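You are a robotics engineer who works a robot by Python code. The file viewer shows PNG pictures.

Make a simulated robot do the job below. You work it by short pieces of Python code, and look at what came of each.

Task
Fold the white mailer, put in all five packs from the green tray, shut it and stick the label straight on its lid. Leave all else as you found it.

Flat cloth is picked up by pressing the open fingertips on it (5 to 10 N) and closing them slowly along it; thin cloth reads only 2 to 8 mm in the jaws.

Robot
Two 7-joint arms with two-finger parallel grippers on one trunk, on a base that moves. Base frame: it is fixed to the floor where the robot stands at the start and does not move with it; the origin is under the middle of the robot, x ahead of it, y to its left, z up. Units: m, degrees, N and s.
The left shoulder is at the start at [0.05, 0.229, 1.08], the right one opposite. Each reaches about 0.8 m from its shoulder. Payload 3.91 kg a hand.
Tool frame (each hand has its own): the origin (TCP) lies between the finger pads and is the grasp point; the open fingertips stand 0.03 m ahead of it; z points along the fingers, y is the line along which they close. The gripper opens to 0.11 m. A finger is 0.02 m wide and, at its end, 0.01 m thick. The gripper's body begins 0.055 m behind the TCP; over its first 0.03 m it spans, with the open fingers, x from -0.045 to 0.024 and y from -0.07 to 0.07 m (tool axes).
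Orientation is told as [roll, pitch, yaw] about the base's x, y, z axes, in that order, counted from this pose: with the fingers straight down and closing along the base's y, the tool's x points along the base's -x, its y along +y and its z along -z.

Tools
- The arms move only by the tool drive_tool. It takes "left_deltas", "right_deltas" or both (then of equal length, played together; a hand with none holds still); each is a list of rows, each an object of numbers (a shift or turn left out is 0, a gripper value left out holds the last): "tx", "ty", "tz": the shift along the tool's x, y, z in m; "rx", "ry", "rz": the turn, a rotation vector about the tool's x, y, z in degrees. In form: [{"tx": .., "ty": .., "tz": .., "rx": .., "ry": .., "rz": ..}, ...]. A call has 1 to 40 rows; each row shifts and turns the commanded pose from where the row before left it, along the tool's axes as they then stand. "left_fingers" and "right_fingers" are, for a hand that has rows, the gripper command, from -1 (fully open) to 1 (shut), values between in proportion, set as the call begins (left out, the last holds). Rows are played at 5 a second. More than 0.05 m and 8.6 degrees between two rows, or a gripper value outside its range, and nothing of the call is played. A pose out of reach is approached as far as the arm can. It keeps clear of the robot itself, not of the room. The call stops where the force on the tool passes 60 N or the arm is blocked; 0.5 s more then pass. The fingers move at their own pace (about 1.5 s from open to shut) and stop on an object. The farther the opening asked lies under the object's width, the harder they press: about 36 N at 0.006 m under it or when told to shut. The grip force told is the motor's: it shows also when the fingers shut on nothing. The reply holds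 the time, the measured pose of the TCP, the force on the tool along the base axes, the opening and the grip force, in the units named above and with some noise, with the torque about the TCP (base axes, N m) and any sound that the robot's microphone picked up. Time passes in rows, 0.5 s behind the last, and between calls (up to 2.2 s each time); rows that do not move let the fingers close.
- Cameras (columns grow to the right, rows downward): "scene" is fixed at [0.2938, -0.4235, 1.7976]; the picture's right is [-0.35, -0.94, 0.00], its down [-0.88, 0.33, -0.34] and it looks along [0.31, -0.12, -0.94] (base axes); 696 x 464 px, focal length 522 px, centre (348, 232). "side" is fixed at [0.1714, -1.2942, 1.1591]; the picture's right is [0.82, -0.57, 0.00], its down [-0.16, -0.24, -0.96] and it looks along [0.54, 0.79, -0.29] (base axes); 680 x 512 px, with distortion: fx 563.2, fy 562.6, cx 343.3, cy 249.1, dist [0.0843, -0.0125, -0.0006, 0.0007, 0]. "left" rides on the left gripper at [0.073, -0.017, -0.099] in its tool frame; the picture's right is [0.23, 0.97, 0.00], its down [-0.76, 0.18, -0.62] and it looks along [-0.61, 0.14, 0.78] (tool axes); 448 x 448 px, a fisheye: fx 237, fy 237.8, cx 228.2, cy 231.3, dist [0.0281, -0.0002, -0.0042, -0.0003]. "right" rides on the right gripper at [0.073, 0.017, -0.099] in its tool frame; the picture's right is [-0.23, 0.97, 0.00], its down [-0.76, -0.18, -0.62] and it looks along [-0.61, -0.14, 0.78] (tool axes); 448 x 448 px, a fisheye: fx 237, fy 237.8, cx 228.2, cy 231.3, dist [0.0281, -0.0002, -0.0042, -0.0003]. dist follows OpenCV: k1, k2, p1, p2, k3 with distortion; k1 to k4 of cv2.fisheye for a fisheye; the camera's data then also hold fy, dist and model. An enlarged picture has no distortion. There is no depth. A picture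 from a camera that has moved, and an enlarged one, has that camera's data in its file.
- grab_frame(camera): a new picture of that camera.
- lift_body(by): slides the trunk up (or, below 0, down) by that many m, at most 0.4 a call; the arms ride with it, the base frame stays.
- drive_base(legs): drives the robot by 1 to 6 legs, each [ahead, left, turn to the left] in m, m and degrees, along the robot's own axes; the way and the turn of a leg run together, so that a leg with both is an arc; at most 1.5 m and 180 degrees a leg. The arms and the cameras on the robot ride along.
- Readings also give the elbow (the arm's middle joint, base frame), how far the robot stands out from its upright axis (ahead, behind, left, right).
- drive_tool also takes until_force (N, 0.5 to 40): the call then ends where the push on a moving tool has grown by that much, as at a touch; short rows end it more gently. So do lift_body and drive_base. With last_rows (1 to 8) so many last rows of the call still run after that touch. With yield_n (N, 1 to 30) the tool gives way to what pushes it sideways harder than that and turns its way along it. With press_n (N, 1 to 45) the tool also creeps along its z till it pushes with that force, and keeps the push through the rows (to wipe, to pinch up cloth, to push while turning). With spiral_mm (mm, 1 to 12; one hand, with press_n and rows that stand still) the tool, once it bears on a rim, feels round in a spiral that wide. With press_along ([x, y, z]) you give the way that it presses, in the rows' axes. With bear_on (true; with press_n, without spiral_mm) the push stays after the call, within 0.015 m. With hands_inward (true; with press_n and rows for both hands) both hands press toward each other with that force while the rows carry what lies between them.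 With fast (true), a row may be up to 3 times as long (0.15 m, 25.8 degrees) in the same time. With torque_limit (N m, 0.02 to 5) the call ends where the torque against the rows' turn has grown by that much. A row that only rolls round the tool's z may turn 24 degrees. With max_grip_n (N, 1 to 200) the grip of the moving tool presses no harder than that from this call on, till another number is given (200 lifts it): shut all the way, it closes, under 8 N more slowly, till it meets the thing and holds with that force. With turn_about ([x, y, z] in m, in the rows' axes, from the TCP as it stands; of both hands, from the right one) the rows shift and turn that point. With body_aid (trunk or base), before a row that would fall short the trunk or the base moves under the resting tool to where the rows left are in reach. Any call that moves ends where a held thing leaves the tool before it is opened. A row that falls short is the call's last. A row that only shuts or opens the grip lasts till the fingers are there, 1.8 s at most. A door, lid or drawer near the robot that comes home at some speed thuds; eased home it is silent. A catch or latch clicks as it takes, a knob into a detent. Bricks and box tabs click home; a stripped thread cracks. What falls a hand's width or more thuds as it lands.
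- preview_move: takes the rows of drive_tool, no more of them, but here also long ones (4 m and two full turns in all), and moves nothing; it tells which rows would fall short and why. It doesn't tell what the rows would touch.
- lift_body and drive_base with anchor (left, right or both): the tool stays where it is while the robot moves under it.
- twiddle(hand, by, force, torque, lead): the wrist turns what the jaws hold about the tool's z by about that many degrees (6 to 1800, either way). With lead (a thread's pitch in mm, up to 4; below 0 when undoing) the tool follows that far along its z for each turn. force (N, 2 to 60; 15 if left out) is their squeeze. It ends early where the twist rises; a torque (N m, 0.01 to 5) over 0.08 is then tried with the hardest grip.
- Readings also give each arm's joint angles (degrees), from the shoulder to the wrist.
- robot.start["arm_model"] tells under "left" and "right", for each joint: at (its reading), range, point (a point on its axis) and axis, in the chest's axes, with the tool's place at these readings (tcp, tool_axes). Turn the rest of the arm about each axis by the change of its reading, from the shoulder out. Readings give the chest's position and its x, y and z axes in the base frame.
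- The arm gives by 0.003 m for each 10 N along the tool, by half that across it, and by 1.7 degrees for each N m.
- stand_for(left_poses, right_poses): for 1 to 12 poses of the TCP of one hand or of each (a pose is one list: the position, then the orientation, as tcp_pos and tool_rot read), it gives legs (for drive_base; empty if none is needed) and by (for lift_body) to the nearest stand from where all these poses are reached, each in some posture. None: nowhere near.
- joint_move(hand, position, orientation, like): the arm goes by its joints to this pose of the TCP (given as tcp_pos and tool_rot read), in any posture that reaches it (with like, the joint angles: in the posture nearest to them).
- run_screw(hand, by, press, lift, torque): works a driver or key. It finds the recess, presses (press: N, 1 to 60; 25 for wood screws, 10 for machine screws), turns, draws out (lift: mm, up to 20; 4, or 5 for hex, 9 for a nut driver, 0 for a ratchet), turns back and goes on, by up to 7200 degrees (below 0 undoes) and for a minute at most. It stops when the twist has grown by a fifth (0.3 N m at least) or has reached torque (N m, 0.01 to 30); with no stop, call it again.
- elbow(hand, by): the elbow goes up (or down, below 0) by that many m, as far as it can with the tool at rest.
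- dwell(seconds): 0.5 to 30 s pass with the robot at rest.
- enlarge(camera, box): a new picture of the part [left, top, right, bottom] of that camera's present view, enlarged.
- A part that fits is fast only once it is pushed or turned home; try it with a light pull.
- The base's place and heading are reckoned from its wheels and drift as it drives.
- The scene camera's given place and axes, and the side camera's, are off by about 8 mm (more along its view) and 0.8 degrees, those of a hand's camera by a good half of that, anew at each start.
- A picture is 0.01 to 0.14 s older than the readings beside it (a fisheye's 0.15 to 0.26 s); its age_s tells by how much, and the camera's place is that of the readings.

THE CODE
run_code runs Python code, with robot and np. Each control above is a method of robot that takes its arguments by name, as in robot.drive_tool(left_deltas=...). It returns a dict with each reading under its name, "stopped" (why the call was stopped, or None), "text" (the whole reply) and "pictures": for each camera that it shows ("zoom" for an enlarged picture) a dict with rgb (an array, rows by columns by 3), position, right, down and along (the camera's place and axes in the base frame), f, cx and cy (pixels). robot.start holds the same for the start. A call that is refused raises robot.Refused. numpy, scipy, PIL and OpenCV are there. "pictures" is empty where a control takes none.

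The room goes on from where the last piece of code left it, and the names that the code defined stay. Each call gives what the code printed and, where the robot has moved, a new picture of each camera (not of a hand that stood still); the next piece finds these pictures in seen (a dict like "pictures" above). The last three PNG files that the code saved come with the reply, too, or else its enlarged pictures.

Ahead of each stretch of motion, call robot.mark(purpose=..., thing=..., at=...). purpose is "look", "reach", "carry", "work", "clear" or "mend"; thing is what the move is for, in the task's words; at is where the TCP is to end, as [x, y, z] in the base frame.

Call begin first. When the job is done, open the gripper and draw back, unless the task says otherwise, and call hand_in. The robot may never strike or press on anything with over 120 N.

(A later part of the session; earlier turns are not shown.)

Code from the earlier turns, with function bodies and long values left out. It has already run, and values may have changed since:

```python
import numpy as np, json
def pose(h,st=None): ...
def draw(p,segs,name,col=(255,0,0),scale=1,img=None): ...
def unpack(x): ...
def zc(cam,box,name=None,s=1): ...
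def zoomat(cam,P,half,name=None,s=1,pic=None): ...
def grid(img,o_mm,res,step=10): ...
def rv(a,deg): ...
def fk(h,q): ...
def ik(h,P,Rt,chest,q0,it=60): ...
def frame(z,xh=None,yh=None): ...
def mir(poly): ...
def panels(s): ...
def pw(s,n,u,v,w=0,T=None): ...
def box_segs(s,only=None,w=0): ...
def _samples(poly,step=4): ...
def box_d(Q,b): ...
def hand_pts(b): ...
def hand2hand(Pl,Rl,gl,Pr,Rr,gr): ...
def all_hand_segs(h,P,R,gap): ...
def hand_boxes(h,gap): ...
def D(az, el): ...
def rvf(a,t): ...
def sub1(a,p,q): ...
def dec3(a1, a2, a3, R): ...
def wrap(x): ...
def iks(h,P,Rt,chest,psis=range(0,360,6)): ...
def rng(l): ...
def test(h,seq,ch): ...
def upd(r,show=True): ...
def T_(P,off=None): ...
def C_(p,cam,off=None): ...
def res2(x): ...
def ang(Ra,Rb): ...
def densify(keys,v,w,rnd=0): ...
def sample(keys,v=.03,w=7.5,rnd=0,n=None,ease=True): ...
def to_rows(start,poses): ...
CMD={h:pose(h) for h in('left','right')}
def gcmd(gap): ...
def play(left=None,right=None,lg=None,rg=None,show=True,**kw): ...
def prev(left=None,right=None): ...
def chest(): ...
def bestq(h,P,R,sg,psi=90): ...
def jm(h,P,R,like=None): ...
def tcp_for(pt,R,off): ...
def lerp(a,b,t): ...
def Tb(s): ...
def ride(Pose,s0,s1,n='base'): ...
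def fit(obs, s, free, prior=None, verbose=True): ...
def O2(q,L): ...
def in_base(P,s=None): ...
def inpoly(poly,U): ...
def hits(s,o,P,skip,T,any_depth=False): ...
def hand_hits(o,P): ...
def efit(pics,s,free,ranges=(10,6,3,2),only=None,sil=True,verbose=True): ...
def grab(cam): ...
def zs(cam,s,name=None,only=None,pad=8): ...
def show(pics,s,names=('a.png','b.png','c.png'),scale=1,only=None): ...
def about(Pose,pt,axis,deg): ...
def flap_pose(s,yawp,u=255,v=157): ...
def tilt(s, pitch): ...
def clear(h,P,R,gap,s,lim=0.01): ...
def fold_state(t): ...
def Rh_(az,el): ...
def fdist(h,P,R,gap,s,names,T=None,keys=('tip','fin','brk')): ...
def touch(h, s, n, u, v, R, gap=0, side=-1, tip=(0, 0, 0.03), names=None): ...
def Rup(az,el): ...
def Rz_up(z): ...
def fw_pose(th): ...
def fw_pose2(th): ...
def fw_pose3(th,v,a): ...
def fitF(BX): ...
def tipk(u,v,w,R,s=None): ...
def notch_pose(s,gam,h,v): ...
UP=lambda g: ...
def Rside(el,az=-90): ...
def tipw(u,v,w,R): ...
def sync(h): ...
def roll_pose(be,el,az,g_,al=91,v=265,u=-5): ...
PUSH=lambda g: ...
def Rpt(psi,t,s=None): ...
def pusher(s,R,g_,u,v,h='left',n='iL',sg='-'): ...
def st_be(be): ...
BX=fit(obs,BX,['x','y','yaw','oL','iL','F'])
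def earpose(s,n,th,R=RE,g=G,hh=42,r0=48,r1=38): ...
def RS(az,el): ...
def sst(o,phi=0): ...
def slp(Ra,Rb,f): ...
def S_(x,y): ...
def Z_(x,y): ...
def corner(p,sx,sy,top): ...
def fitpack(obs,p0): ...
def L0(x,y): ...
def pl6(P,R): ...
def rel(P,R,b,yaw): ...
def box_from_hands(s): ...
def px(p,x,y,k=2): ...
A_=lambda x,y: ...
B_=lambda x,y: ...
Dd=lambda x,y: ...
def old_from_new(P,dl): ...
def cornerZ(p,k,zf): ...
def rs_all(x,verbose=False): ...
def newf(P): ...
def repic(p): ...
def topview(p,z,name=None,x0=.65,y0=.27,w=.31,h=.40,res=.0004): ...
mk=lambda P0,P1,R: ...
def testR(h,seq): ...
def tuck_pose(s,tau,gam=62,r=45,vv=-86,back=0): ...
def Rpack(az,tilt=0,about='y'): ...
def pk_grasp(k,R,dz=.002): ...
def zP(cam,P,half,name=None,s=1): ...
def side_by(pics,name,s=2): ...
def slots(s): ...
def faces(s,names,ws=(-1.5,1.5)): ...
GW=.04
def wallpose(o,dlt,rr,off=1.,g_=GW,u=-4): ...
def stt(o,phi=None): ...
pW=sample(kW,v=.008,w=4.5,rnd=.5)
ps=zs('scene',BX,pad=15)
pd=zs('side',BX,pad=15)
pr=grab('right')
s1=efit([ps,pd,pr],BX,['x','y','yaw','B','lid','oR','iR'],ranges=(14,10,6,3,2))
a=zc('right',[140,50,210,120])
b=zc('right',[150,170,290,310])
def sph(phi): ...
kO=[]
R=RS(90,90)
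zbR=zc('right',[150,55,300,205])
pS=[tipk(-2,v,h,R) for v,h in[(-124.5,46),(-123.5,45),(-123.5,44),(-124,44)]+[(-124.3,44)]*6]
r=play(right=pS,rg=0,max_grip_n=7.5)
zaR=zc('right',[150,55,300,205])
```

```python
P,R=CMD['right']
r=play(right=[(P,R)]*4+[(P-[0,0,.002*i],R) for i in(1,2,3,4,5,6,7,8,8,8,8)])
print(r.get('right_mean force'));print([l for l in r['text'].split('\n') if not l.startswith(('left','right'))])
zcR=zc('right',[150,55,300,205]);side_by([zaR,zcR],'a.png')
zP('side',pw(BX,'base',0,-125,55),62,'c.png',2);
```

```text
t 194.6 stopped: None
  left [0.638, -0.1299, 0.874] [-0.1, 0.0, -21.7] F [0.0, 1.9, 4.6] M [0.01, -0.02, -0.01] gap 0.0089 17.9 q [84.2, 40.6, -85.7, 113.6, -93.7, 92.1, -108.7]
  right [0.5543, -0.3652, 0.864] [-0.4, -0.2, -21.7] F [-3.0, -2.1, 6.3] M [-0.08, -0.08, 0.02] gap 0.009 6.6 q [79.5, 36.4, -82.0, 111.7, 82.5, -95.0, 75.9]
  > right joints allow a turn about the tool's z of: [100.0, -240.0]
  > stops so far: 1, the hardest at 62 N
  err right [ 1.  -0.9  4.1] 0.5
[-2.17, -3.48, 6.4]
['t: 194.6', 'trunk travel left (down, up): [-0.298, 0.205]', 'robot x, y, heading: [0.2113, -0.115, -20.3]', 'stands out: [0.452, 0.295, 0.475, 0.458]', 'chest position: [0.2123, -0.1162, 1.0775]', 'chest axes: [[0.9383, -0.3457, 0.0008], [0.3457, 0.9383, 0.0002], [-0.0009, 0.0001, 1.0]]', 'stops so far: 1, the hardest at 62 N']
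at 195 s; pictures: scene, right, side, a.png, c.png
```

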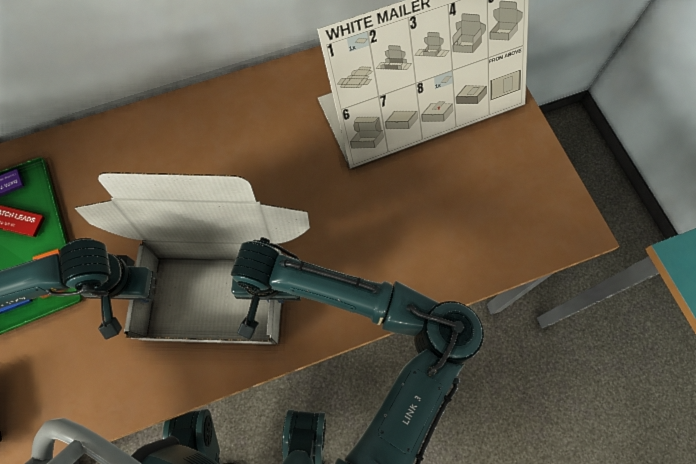

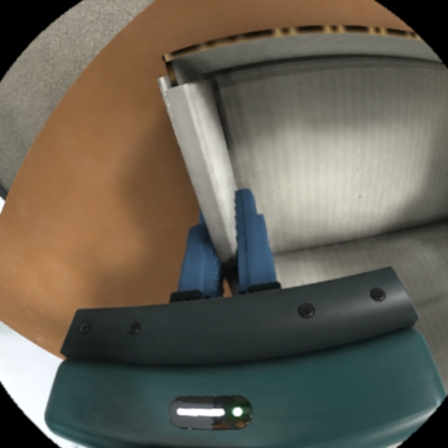

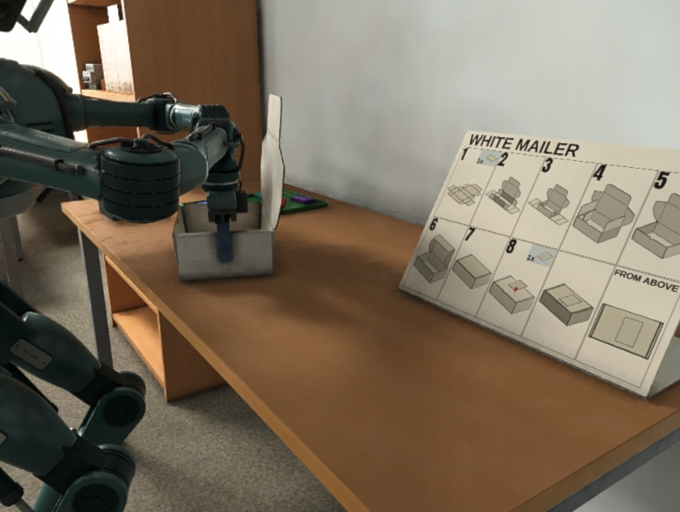

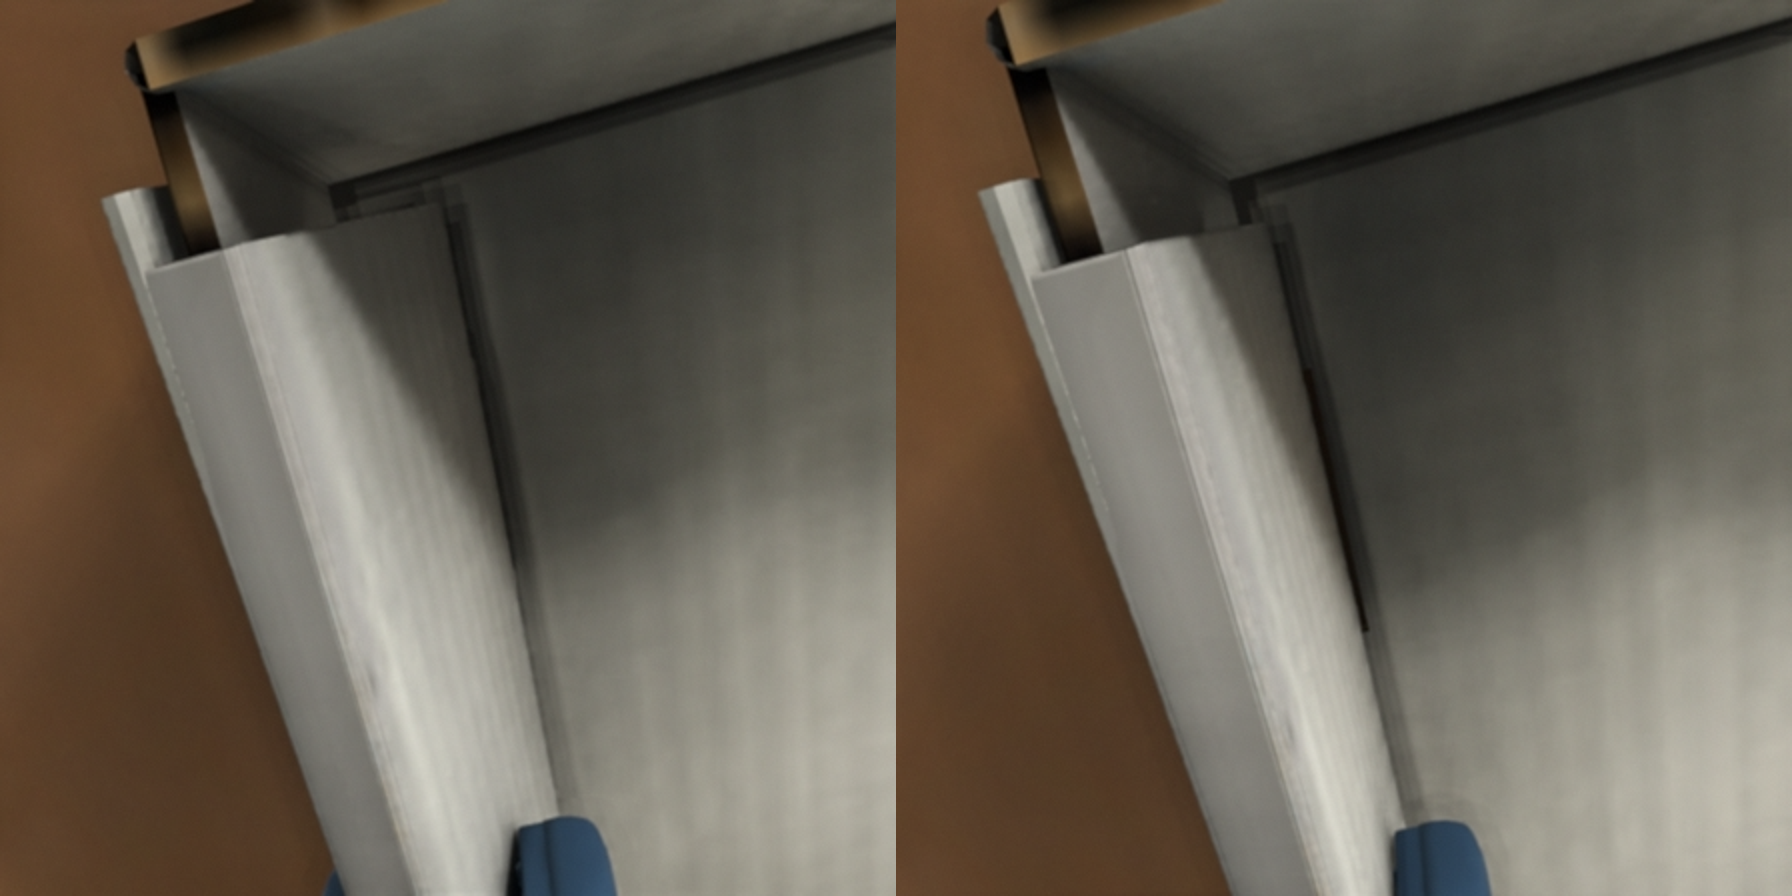

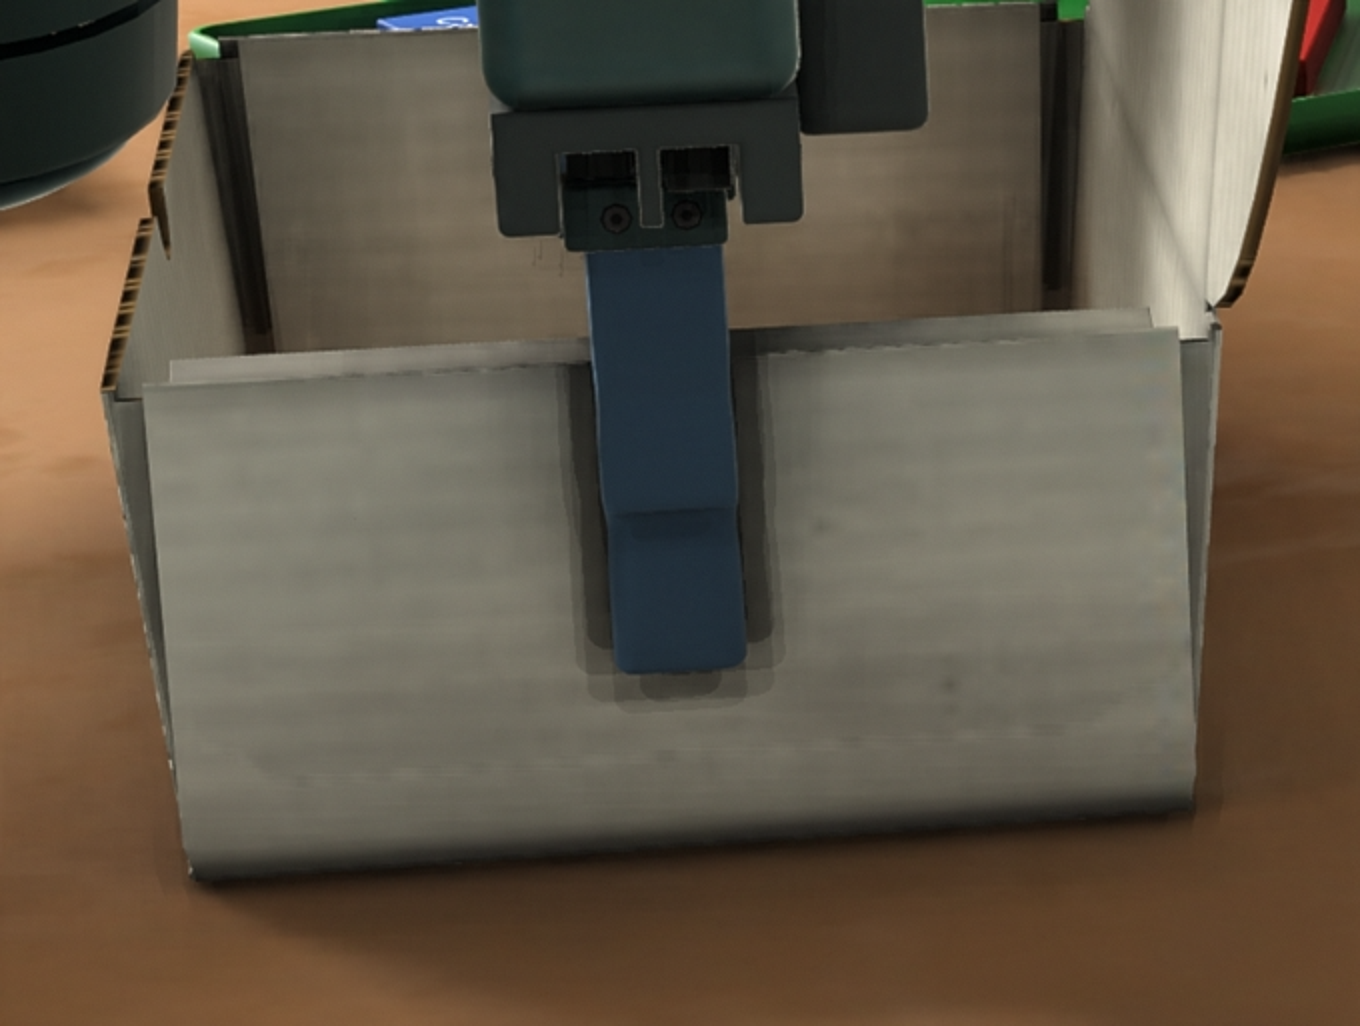

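```python
P,R=CMD['right'];P=P+[0,0,.0025]
z0=zc('right',[195,85,255,175])
r=play(right=[(P,R)]*20,rg=.0102)
print(r.get('right_mean force'));print([l for l in r['text'].split('\n') if not l.startswith(('left','right'))])
z1=zc('right',[195,85,255,175]);side_by([z0,z1],'a.png')
zP('side',pw(BX,'base',0,-125,55),62,'c.png',2);
```

```text
t 198.7 stopped: None
  left [0.638, -0.1299, 0.874] [-0.1, 0.0, -21.7] F [-1.1, 2.3, 4.4] M [-0.01, -0.05, 0.0] gap 0.0089 18.1 q [84.3, 40.6, -85.7, 113.7, -93.7, 92.2, -108.6]
  right [0.5528, -0.364, 0.8649] [-0.4, -0.1, -21.7] F [-0.8, -3.2, 0.8] M [0.03, -0.02, 0.01] gap 0.0103 1.7 q [79.4, 36.3, -81.9, 111.8, 82.6, -95.1, 76.0]
  > right joints allow a turn about the tool's z of: [100.0, -240.0]
  > stops so far: 1, the hardest at 62 N
  err right [-0.5  0.3  2.5] 0.4
[-0.83, -1.71, 0.06]
['t: 198.7', 'trunk travel left (down, up): [-0.298, 0.205]', 'robot x, y, heading: [0.2113, -0.115, -20.3]', 'stands out: [0.452, 0.295, 0.475, 0.458]', 'chest position: [0.2126, -0.1163, 1.0775]', 'chest axes: [[0.9383, -0.3457, 0.0004], [0.3457, 0.9383, 0.0002], [-0.0004, -0.0001, 1.0]]', 'stops so far: 1, the hardest at 62 N']
at 199 s; pictures: scene, side, a.png, c.png
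```

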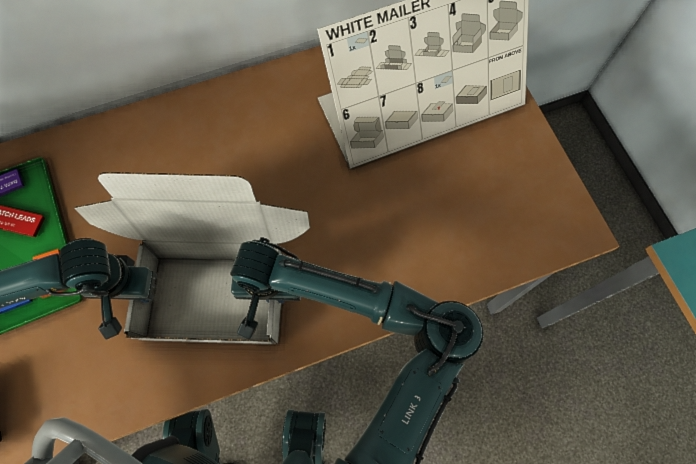

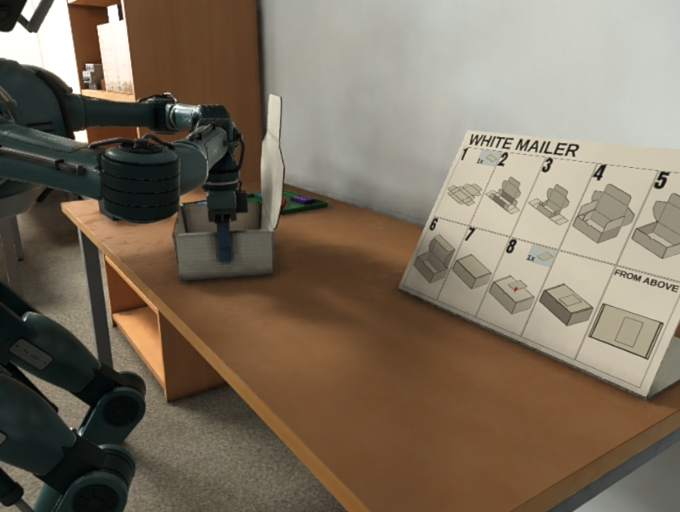

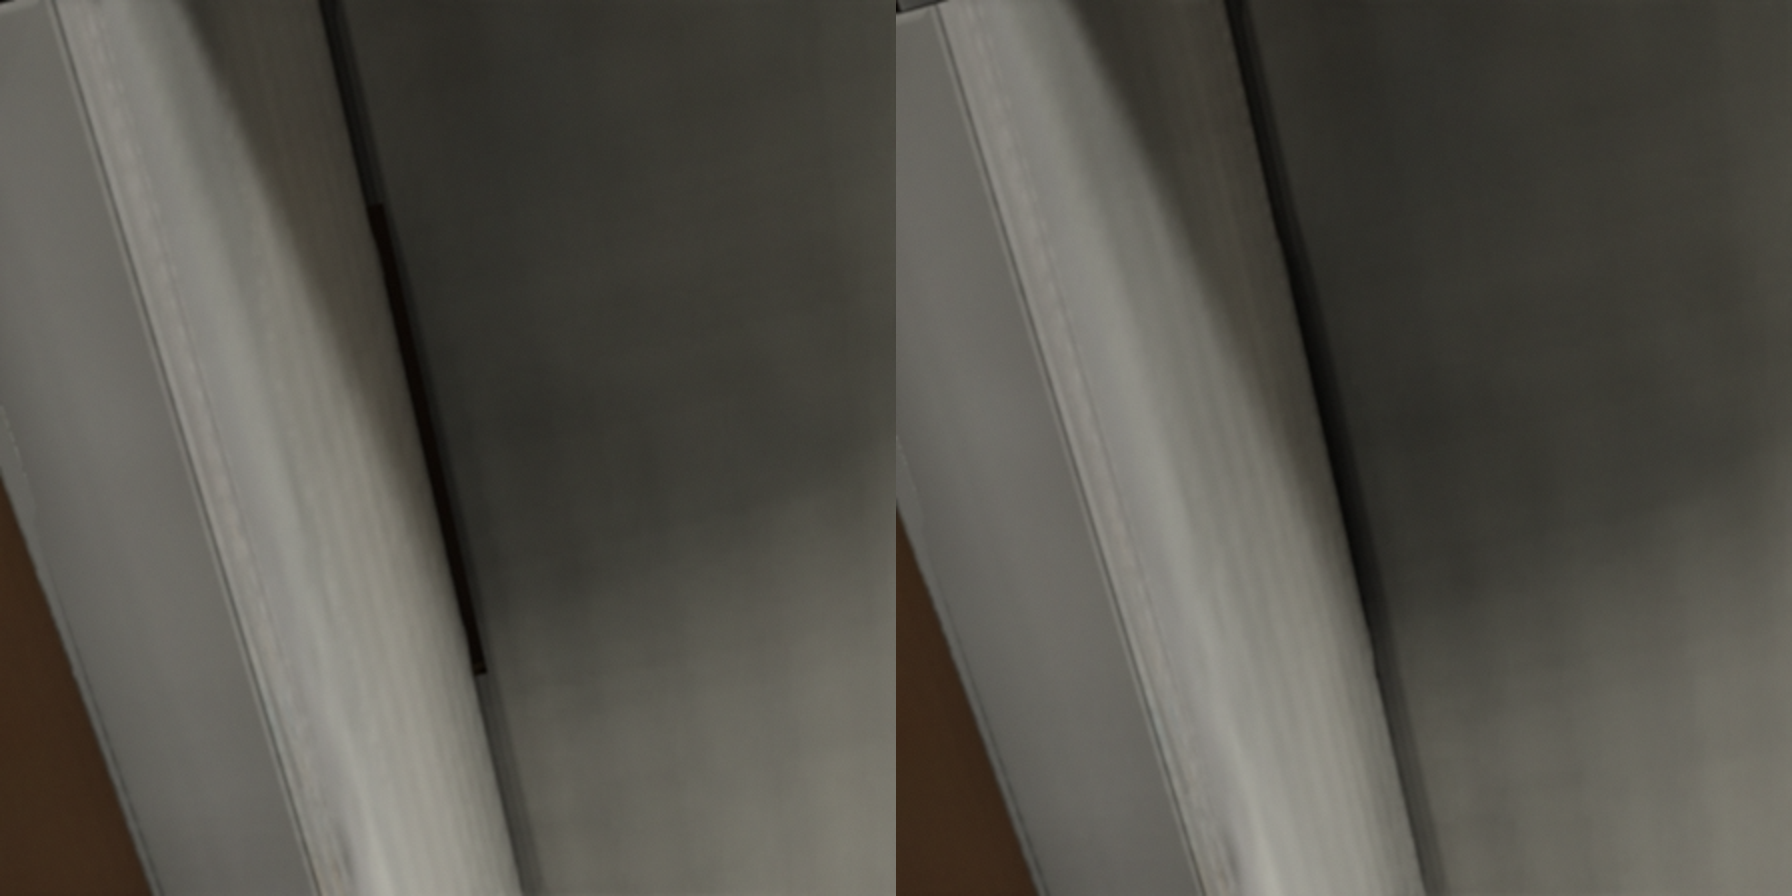

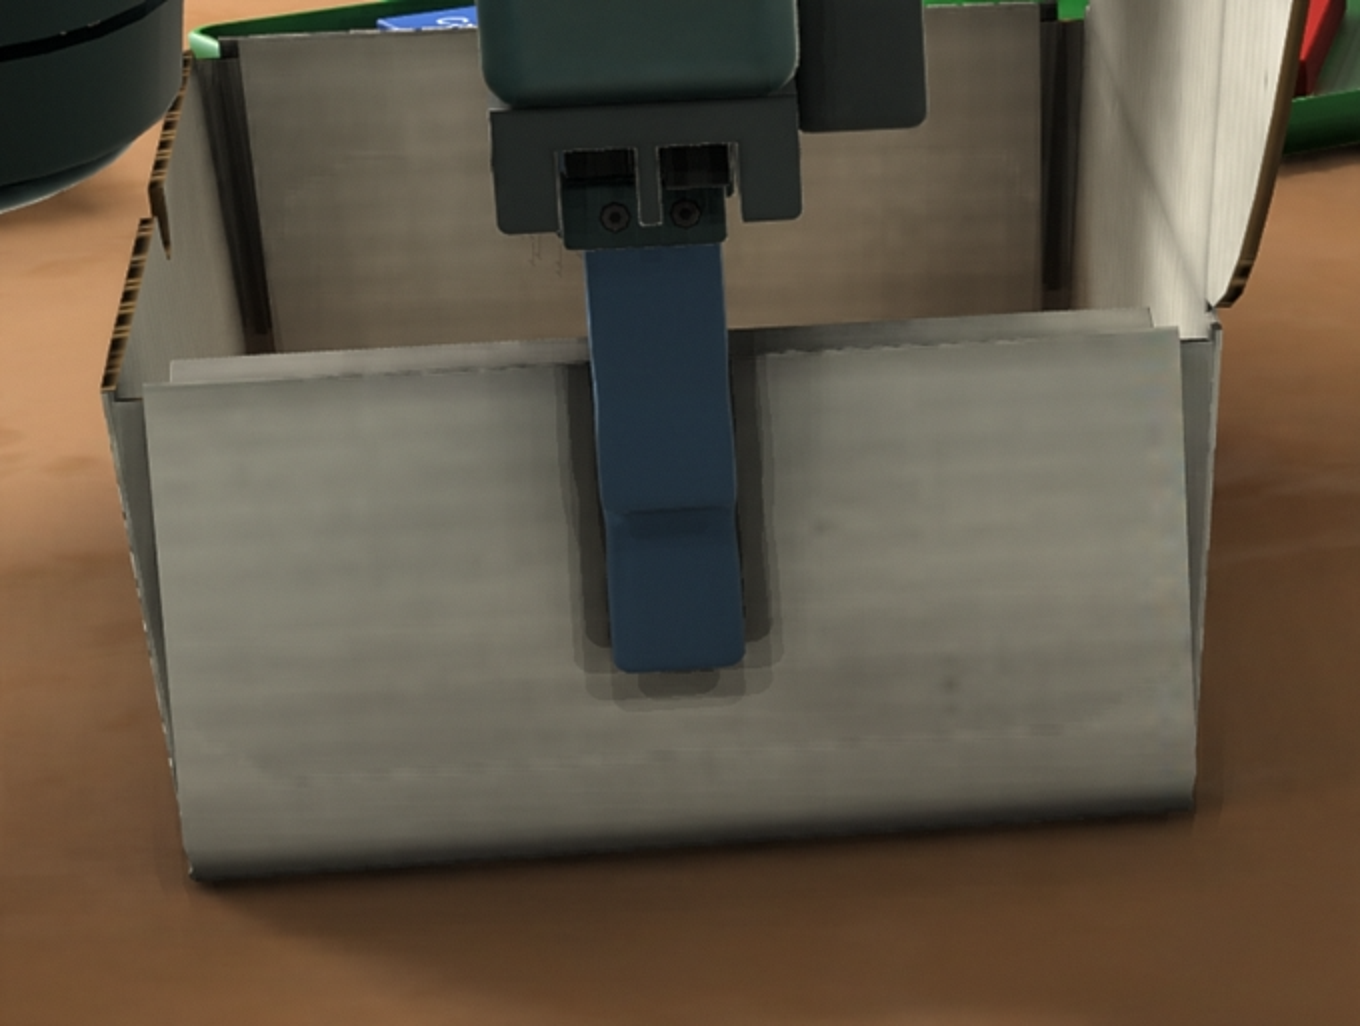

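```python
P,R=CMD['right']
r=play(right=[(P,R)]*6,rg=.0145)
print(r.get('right_mean force'));print([l for l in r['text'].split('\n') if not l.startswith(('left','right'))])
z2=zc('right',[195,85,255,175]);side_by([z1,z2],'a.png')
zP('side',pw(BX,'base',0,-125,55),62,'c.png',2);
```

```text
t 200.3 stopped: None
  left [0.638, -0.1299, 0.874] [-0.1, 0.0, -21.7] F [0.0, 1.3, 4.7] M [0.0, -0.03, 0.02] gap 0.0089 18.3 q [84.3, 40.6, -85.7, 113.7, -93.7, 92.2, -108.6]
  right [0.5531, -0.3648, 0.8648] [-0.4, -0.1, -21.7] F [-0.7, -0.8, 0.8] M [-0.06, -0.05, 0.0] gap 0.0148 0.1 q [79.4, 36.4, -82.0, 111.9, 82.5, -95.0, 76.0]
  > right joints allow a turn about the tool's z of: [100.0, -240.0]
  > stops so far: 1, the hardest at 62 N
  err right [-0.2 -0.5  2.4] 0.4
[-0.16, -0.51, 0.11]
['t: 200.3', 'trunk travel left (down, up): [-0.298, 0.205]', 'robot x, y, heading: [0.2113, -0.115, -20.3]', 'stands out: [0.451, 0.295, 0.476, 0.458]', 'chest position: [0.2127, -0.1162, 1.0775]', 'chest axes: [[0.9383, -0.3457, 0.0004], [0.3457, 0.9383, 0.0], [-0.0004, 0.0001, 1.0]]', 'stops so far: 1, the hardest at 62 N']
at 200 s; pictures: scene, right, side, a.png, c.png
```

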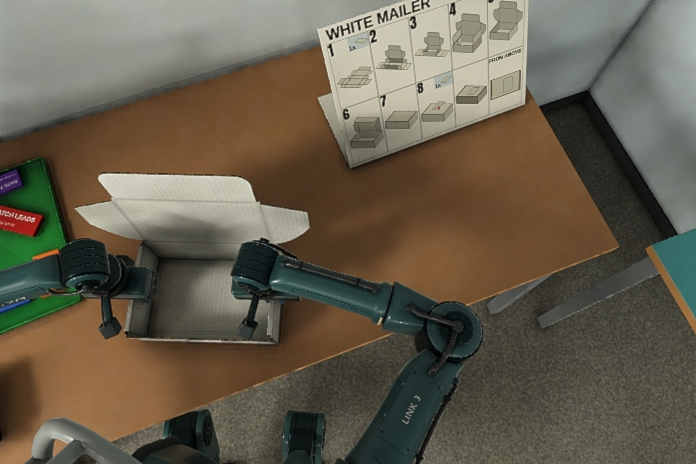

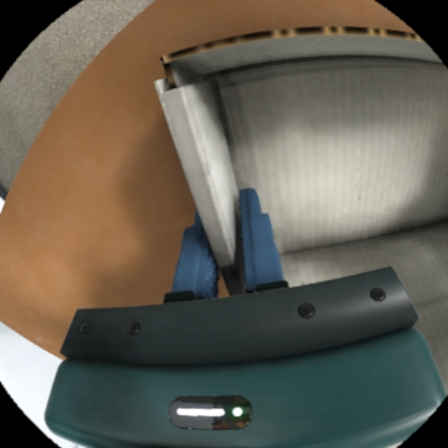

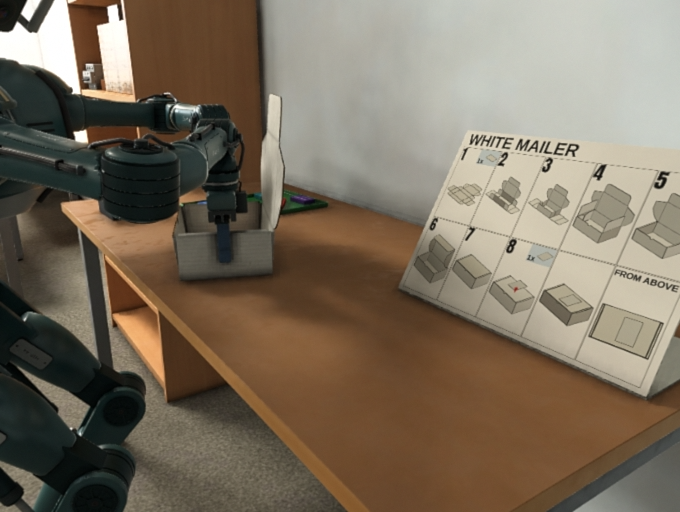

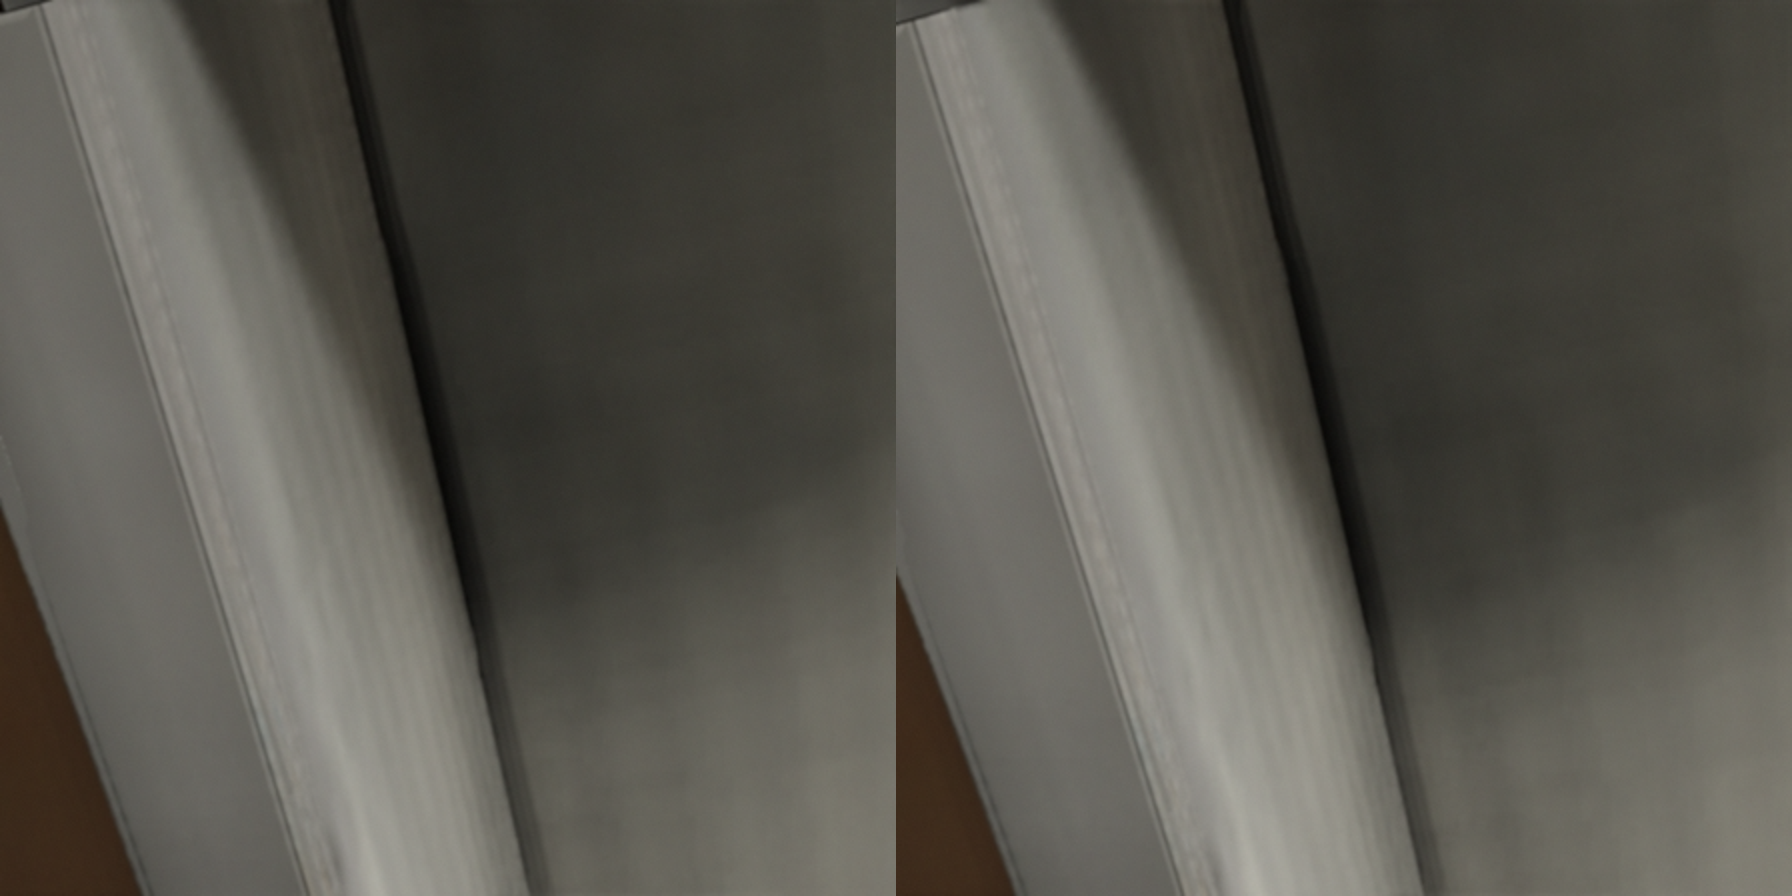

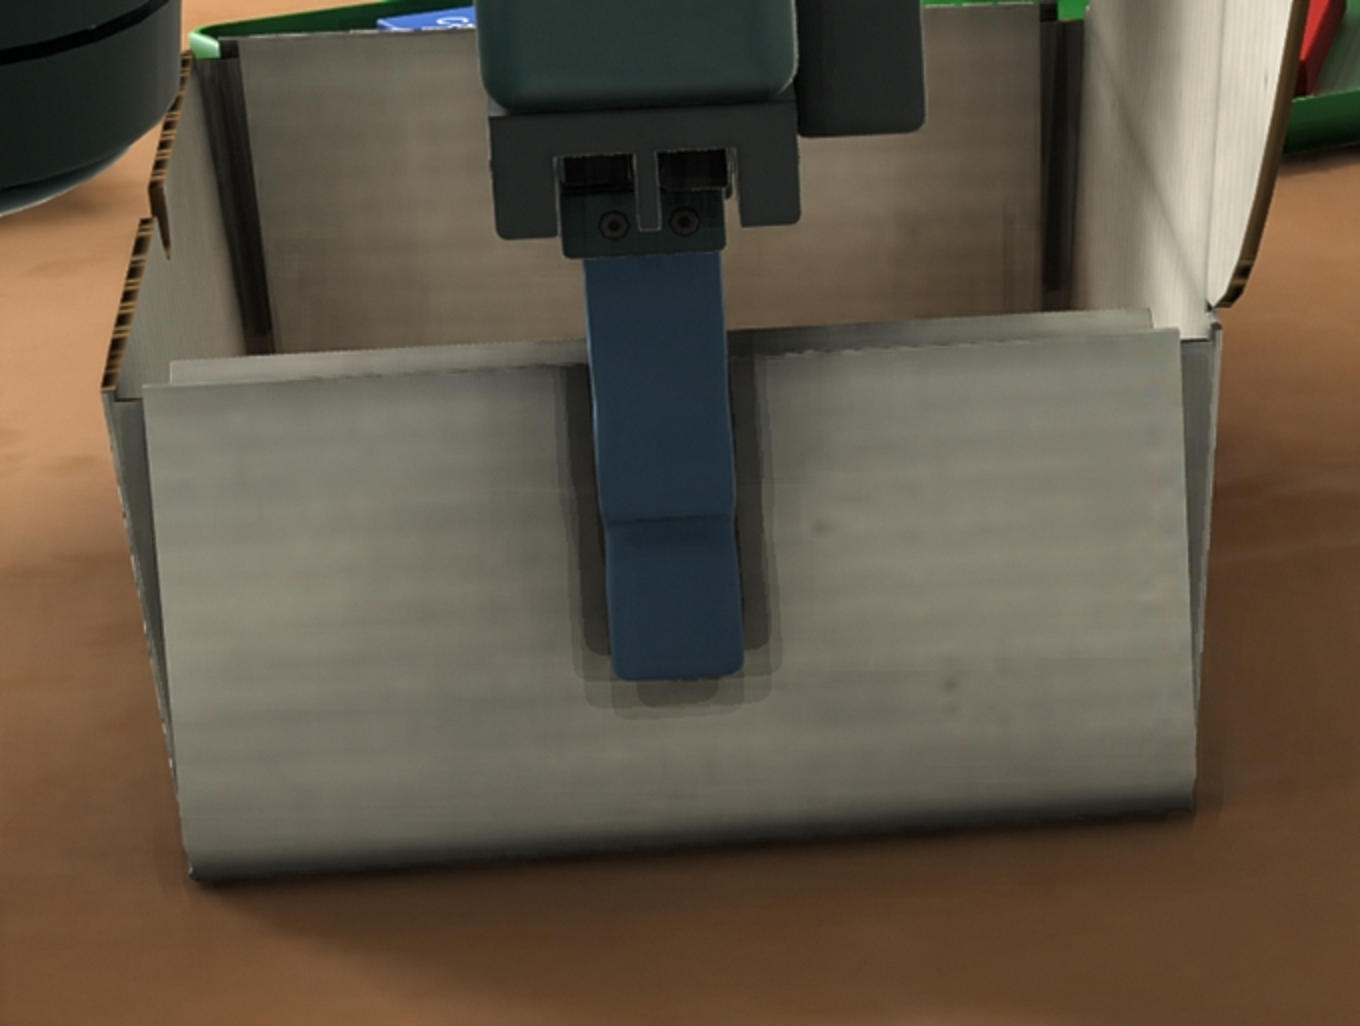

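```python
zsA=zP('side',pw(BX,'base',-70,-125,82),12)
P,R=CMD['right'];P=P+[0,0,.001]
robot.mark(purpose='mend',thing='mailer: press right tabs home',at=[float(x) for x in P-[0,0,.004]])
r=play(right=[(P,R)]*3+[(P-[0,0,.002*i],R) for i in(1,2,3,4,5,6,7,8,8,8,8,8,8,8,8)],rg=0,max_grip_n=26)
print(r.get('right_mean force'));print([l for l in r['text'].split('\n') if not l.startswith(('left','right'))])
zsB=zP('side',pw(BX,'base',-70,-125,82),12);side_by([zsA,zsB],'c.png',1)
z3=zc('right',[195,85,255,175]);side_by([z2,z3],'a.png')
```

```text
t 204.5 stopped: None
  left [0.638, -0.1297, 0.874] [-0.1, 0.0, -21.6] F [2.6, -0.5, 4.2] M [0.02, 0.12, 0.01] gap 0.0089 17.8 q [84.2, 40.6, -85.7, 113.5, -93.7, 92.1, -108.7]
  right [0.5528, -0.366, 0.8591] [-0.3, -0.3, -21.7] F [-3.2, -4.4, 23.0] M [-0.11, 0.05, 0.04] gap 0.0091 21.9 q [78.7, 36.4, -82.0, 111.6, 81.6, -94.6, 75.7]
  > right joints allow a turn about the tool's z of: [100.0, -240.0]
  > heard: click, click
  > stops so far: 1, the hardest at 62 N
  err right [-0.5 -1.7 11.7] 0.4
[-3.16, -4.87, 23.7]
['t: 204.5', 'trunk travel left (down, up): [-0.298, 0.205]', 'robot x, y, heading: [0.2113, -0.115, -20.3]', 'stands out: [0.452, 0.295, 0.475, 0.458]', 'chest position: [0.2102, -0.1165, 1.0773]', 'chest axes: [[0.9383, -0.3457, 0.0017], [0.3457, 0.9383, 0.0001], [-0.0016, 0.0005, 1.0]]', 'heard: click, click', 'stops so far: 1, the hardest at 62 N']
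at 205 s; pictures: scene, right, side, c.png, a.png
```

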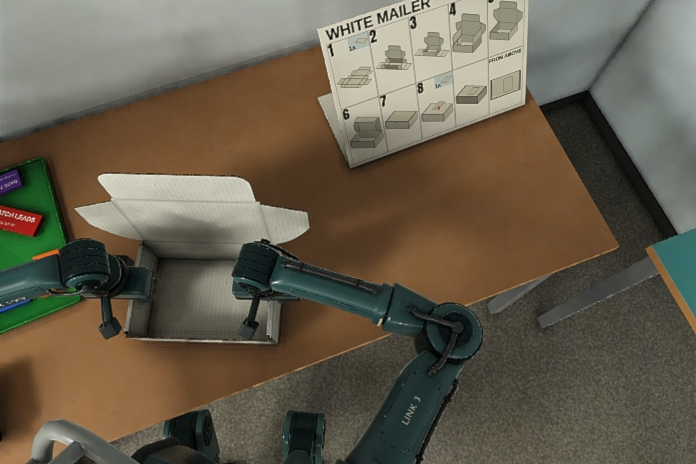

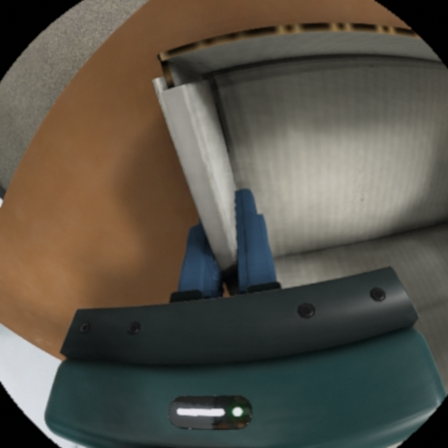

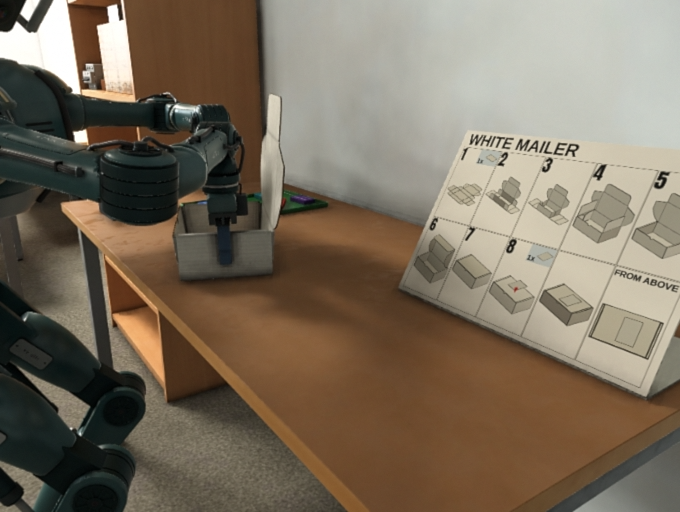

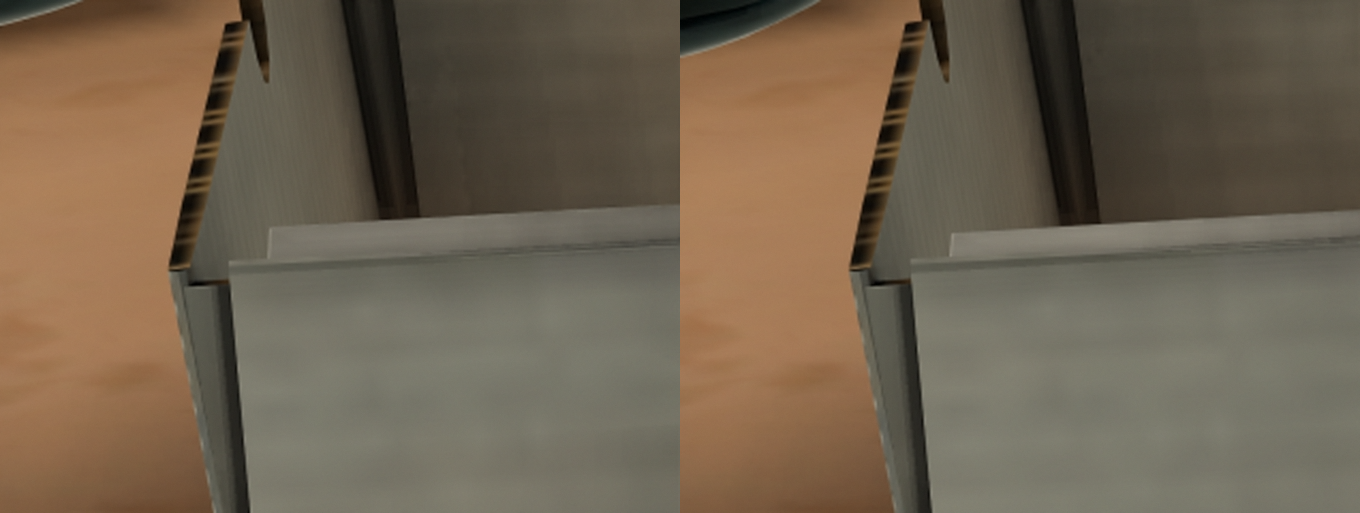

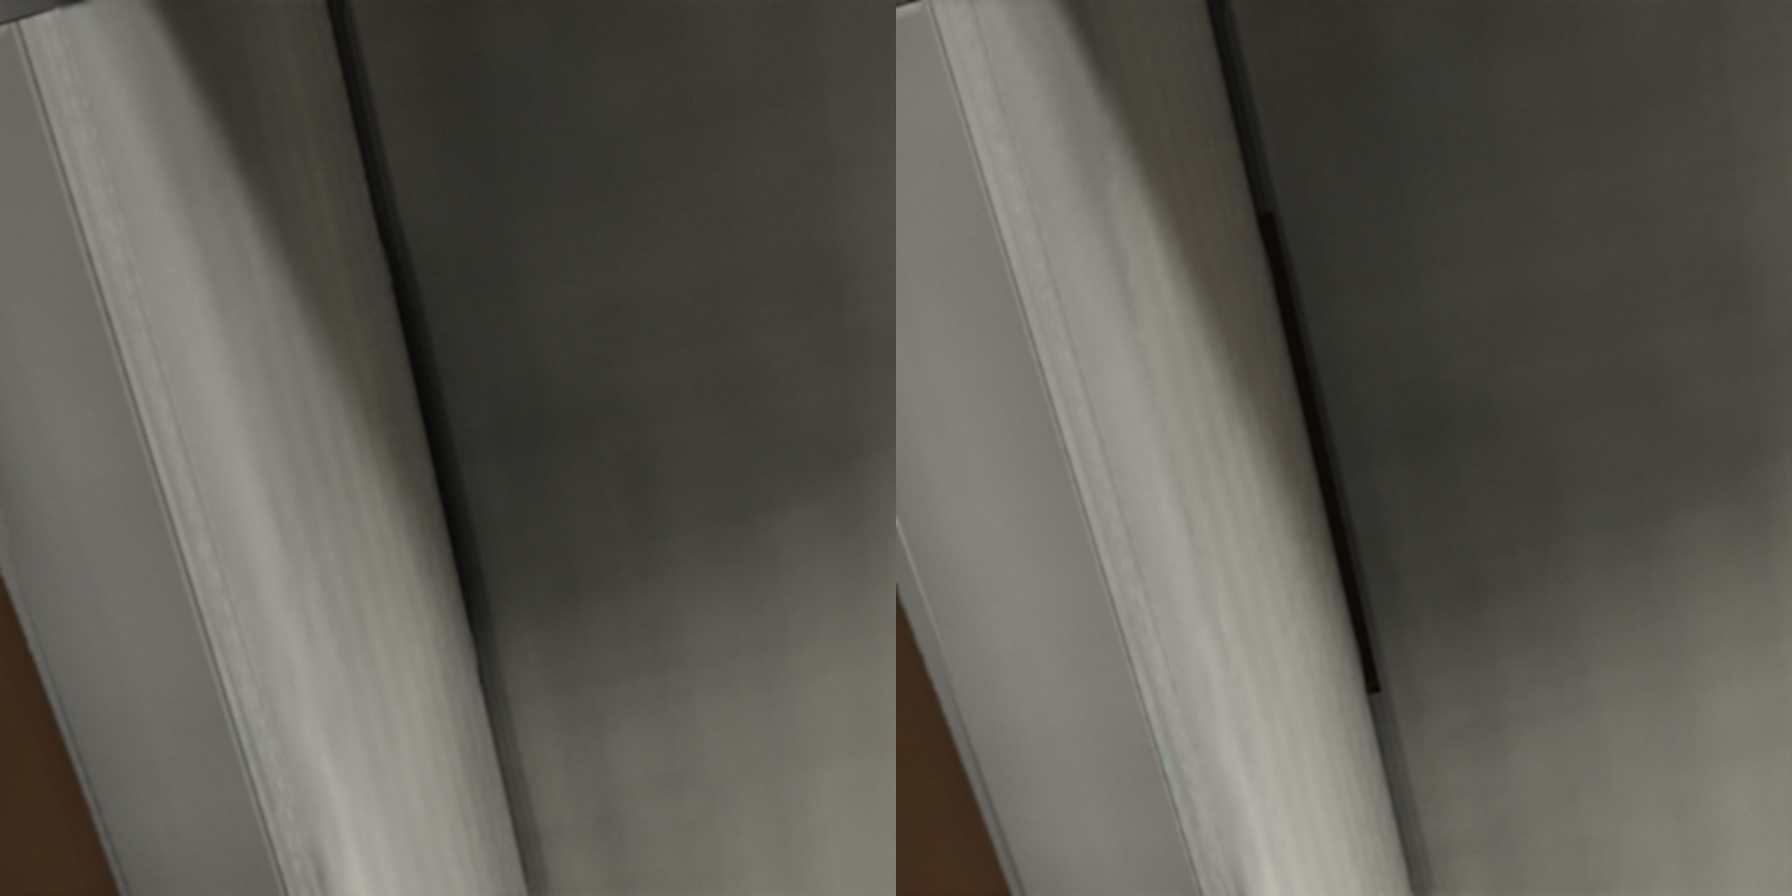

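```python
zsA=zP('side',pw(BX,'base',-70,125,82),12)
sync('left');P,R=CMD['left']
robot.mark(purpose='work',thing='mailer: press left tabs home',at=[float(x) for x in P-[0,0,.006]])
r=play(left=[(P,R)]*2+[(P-[0,0,.002*i],R) for i in(1,2,3,4,5,6,7,8,9,9,9,9,9,9,9)],lg=0,max_grip_n=30)
print(r.get('left_mean force'),r.get('right_mean force'))
zsB=zP('side',pw(BX,'base',-70,125,82),12);side_by([zsA,zsB],'c.png',1)
```

```text
t 208.0 stopped: None
  left [0.6386, -0.13, 0.8688] [0.0, -0.8, -21.6] F [-2.0, 2.0, 28.0] M [0.13, -0.05, 0.03] gap 0.0088 25.6 q [83.4, 40.6, -86.2, 113.6, -95.3, 91.3, -108.6]
  right [0.5528, -0.3659, 0.8591] [-0.3, -0.3, -21.7] F [1.1, -5.3, 20.9] M [-0.13, 0.14, 0.08] gap 0.0091 21.7 q [78.6, 36.3, -82.1, 111.3, 81.6, -94.6, 75.5]
  > left joints allow a turn about the tool's z of: [60.0, -280.0]
  > heard: click, click
  > stops so far: 1, the hardest at 62 N
  err left [ 1.  -0.4 14.1] 0.8
[-1.49, 2.65, 27.88] [0.83, -5.03, 21.24]
at 208 s; pictures: scene, left, side, c.png
```

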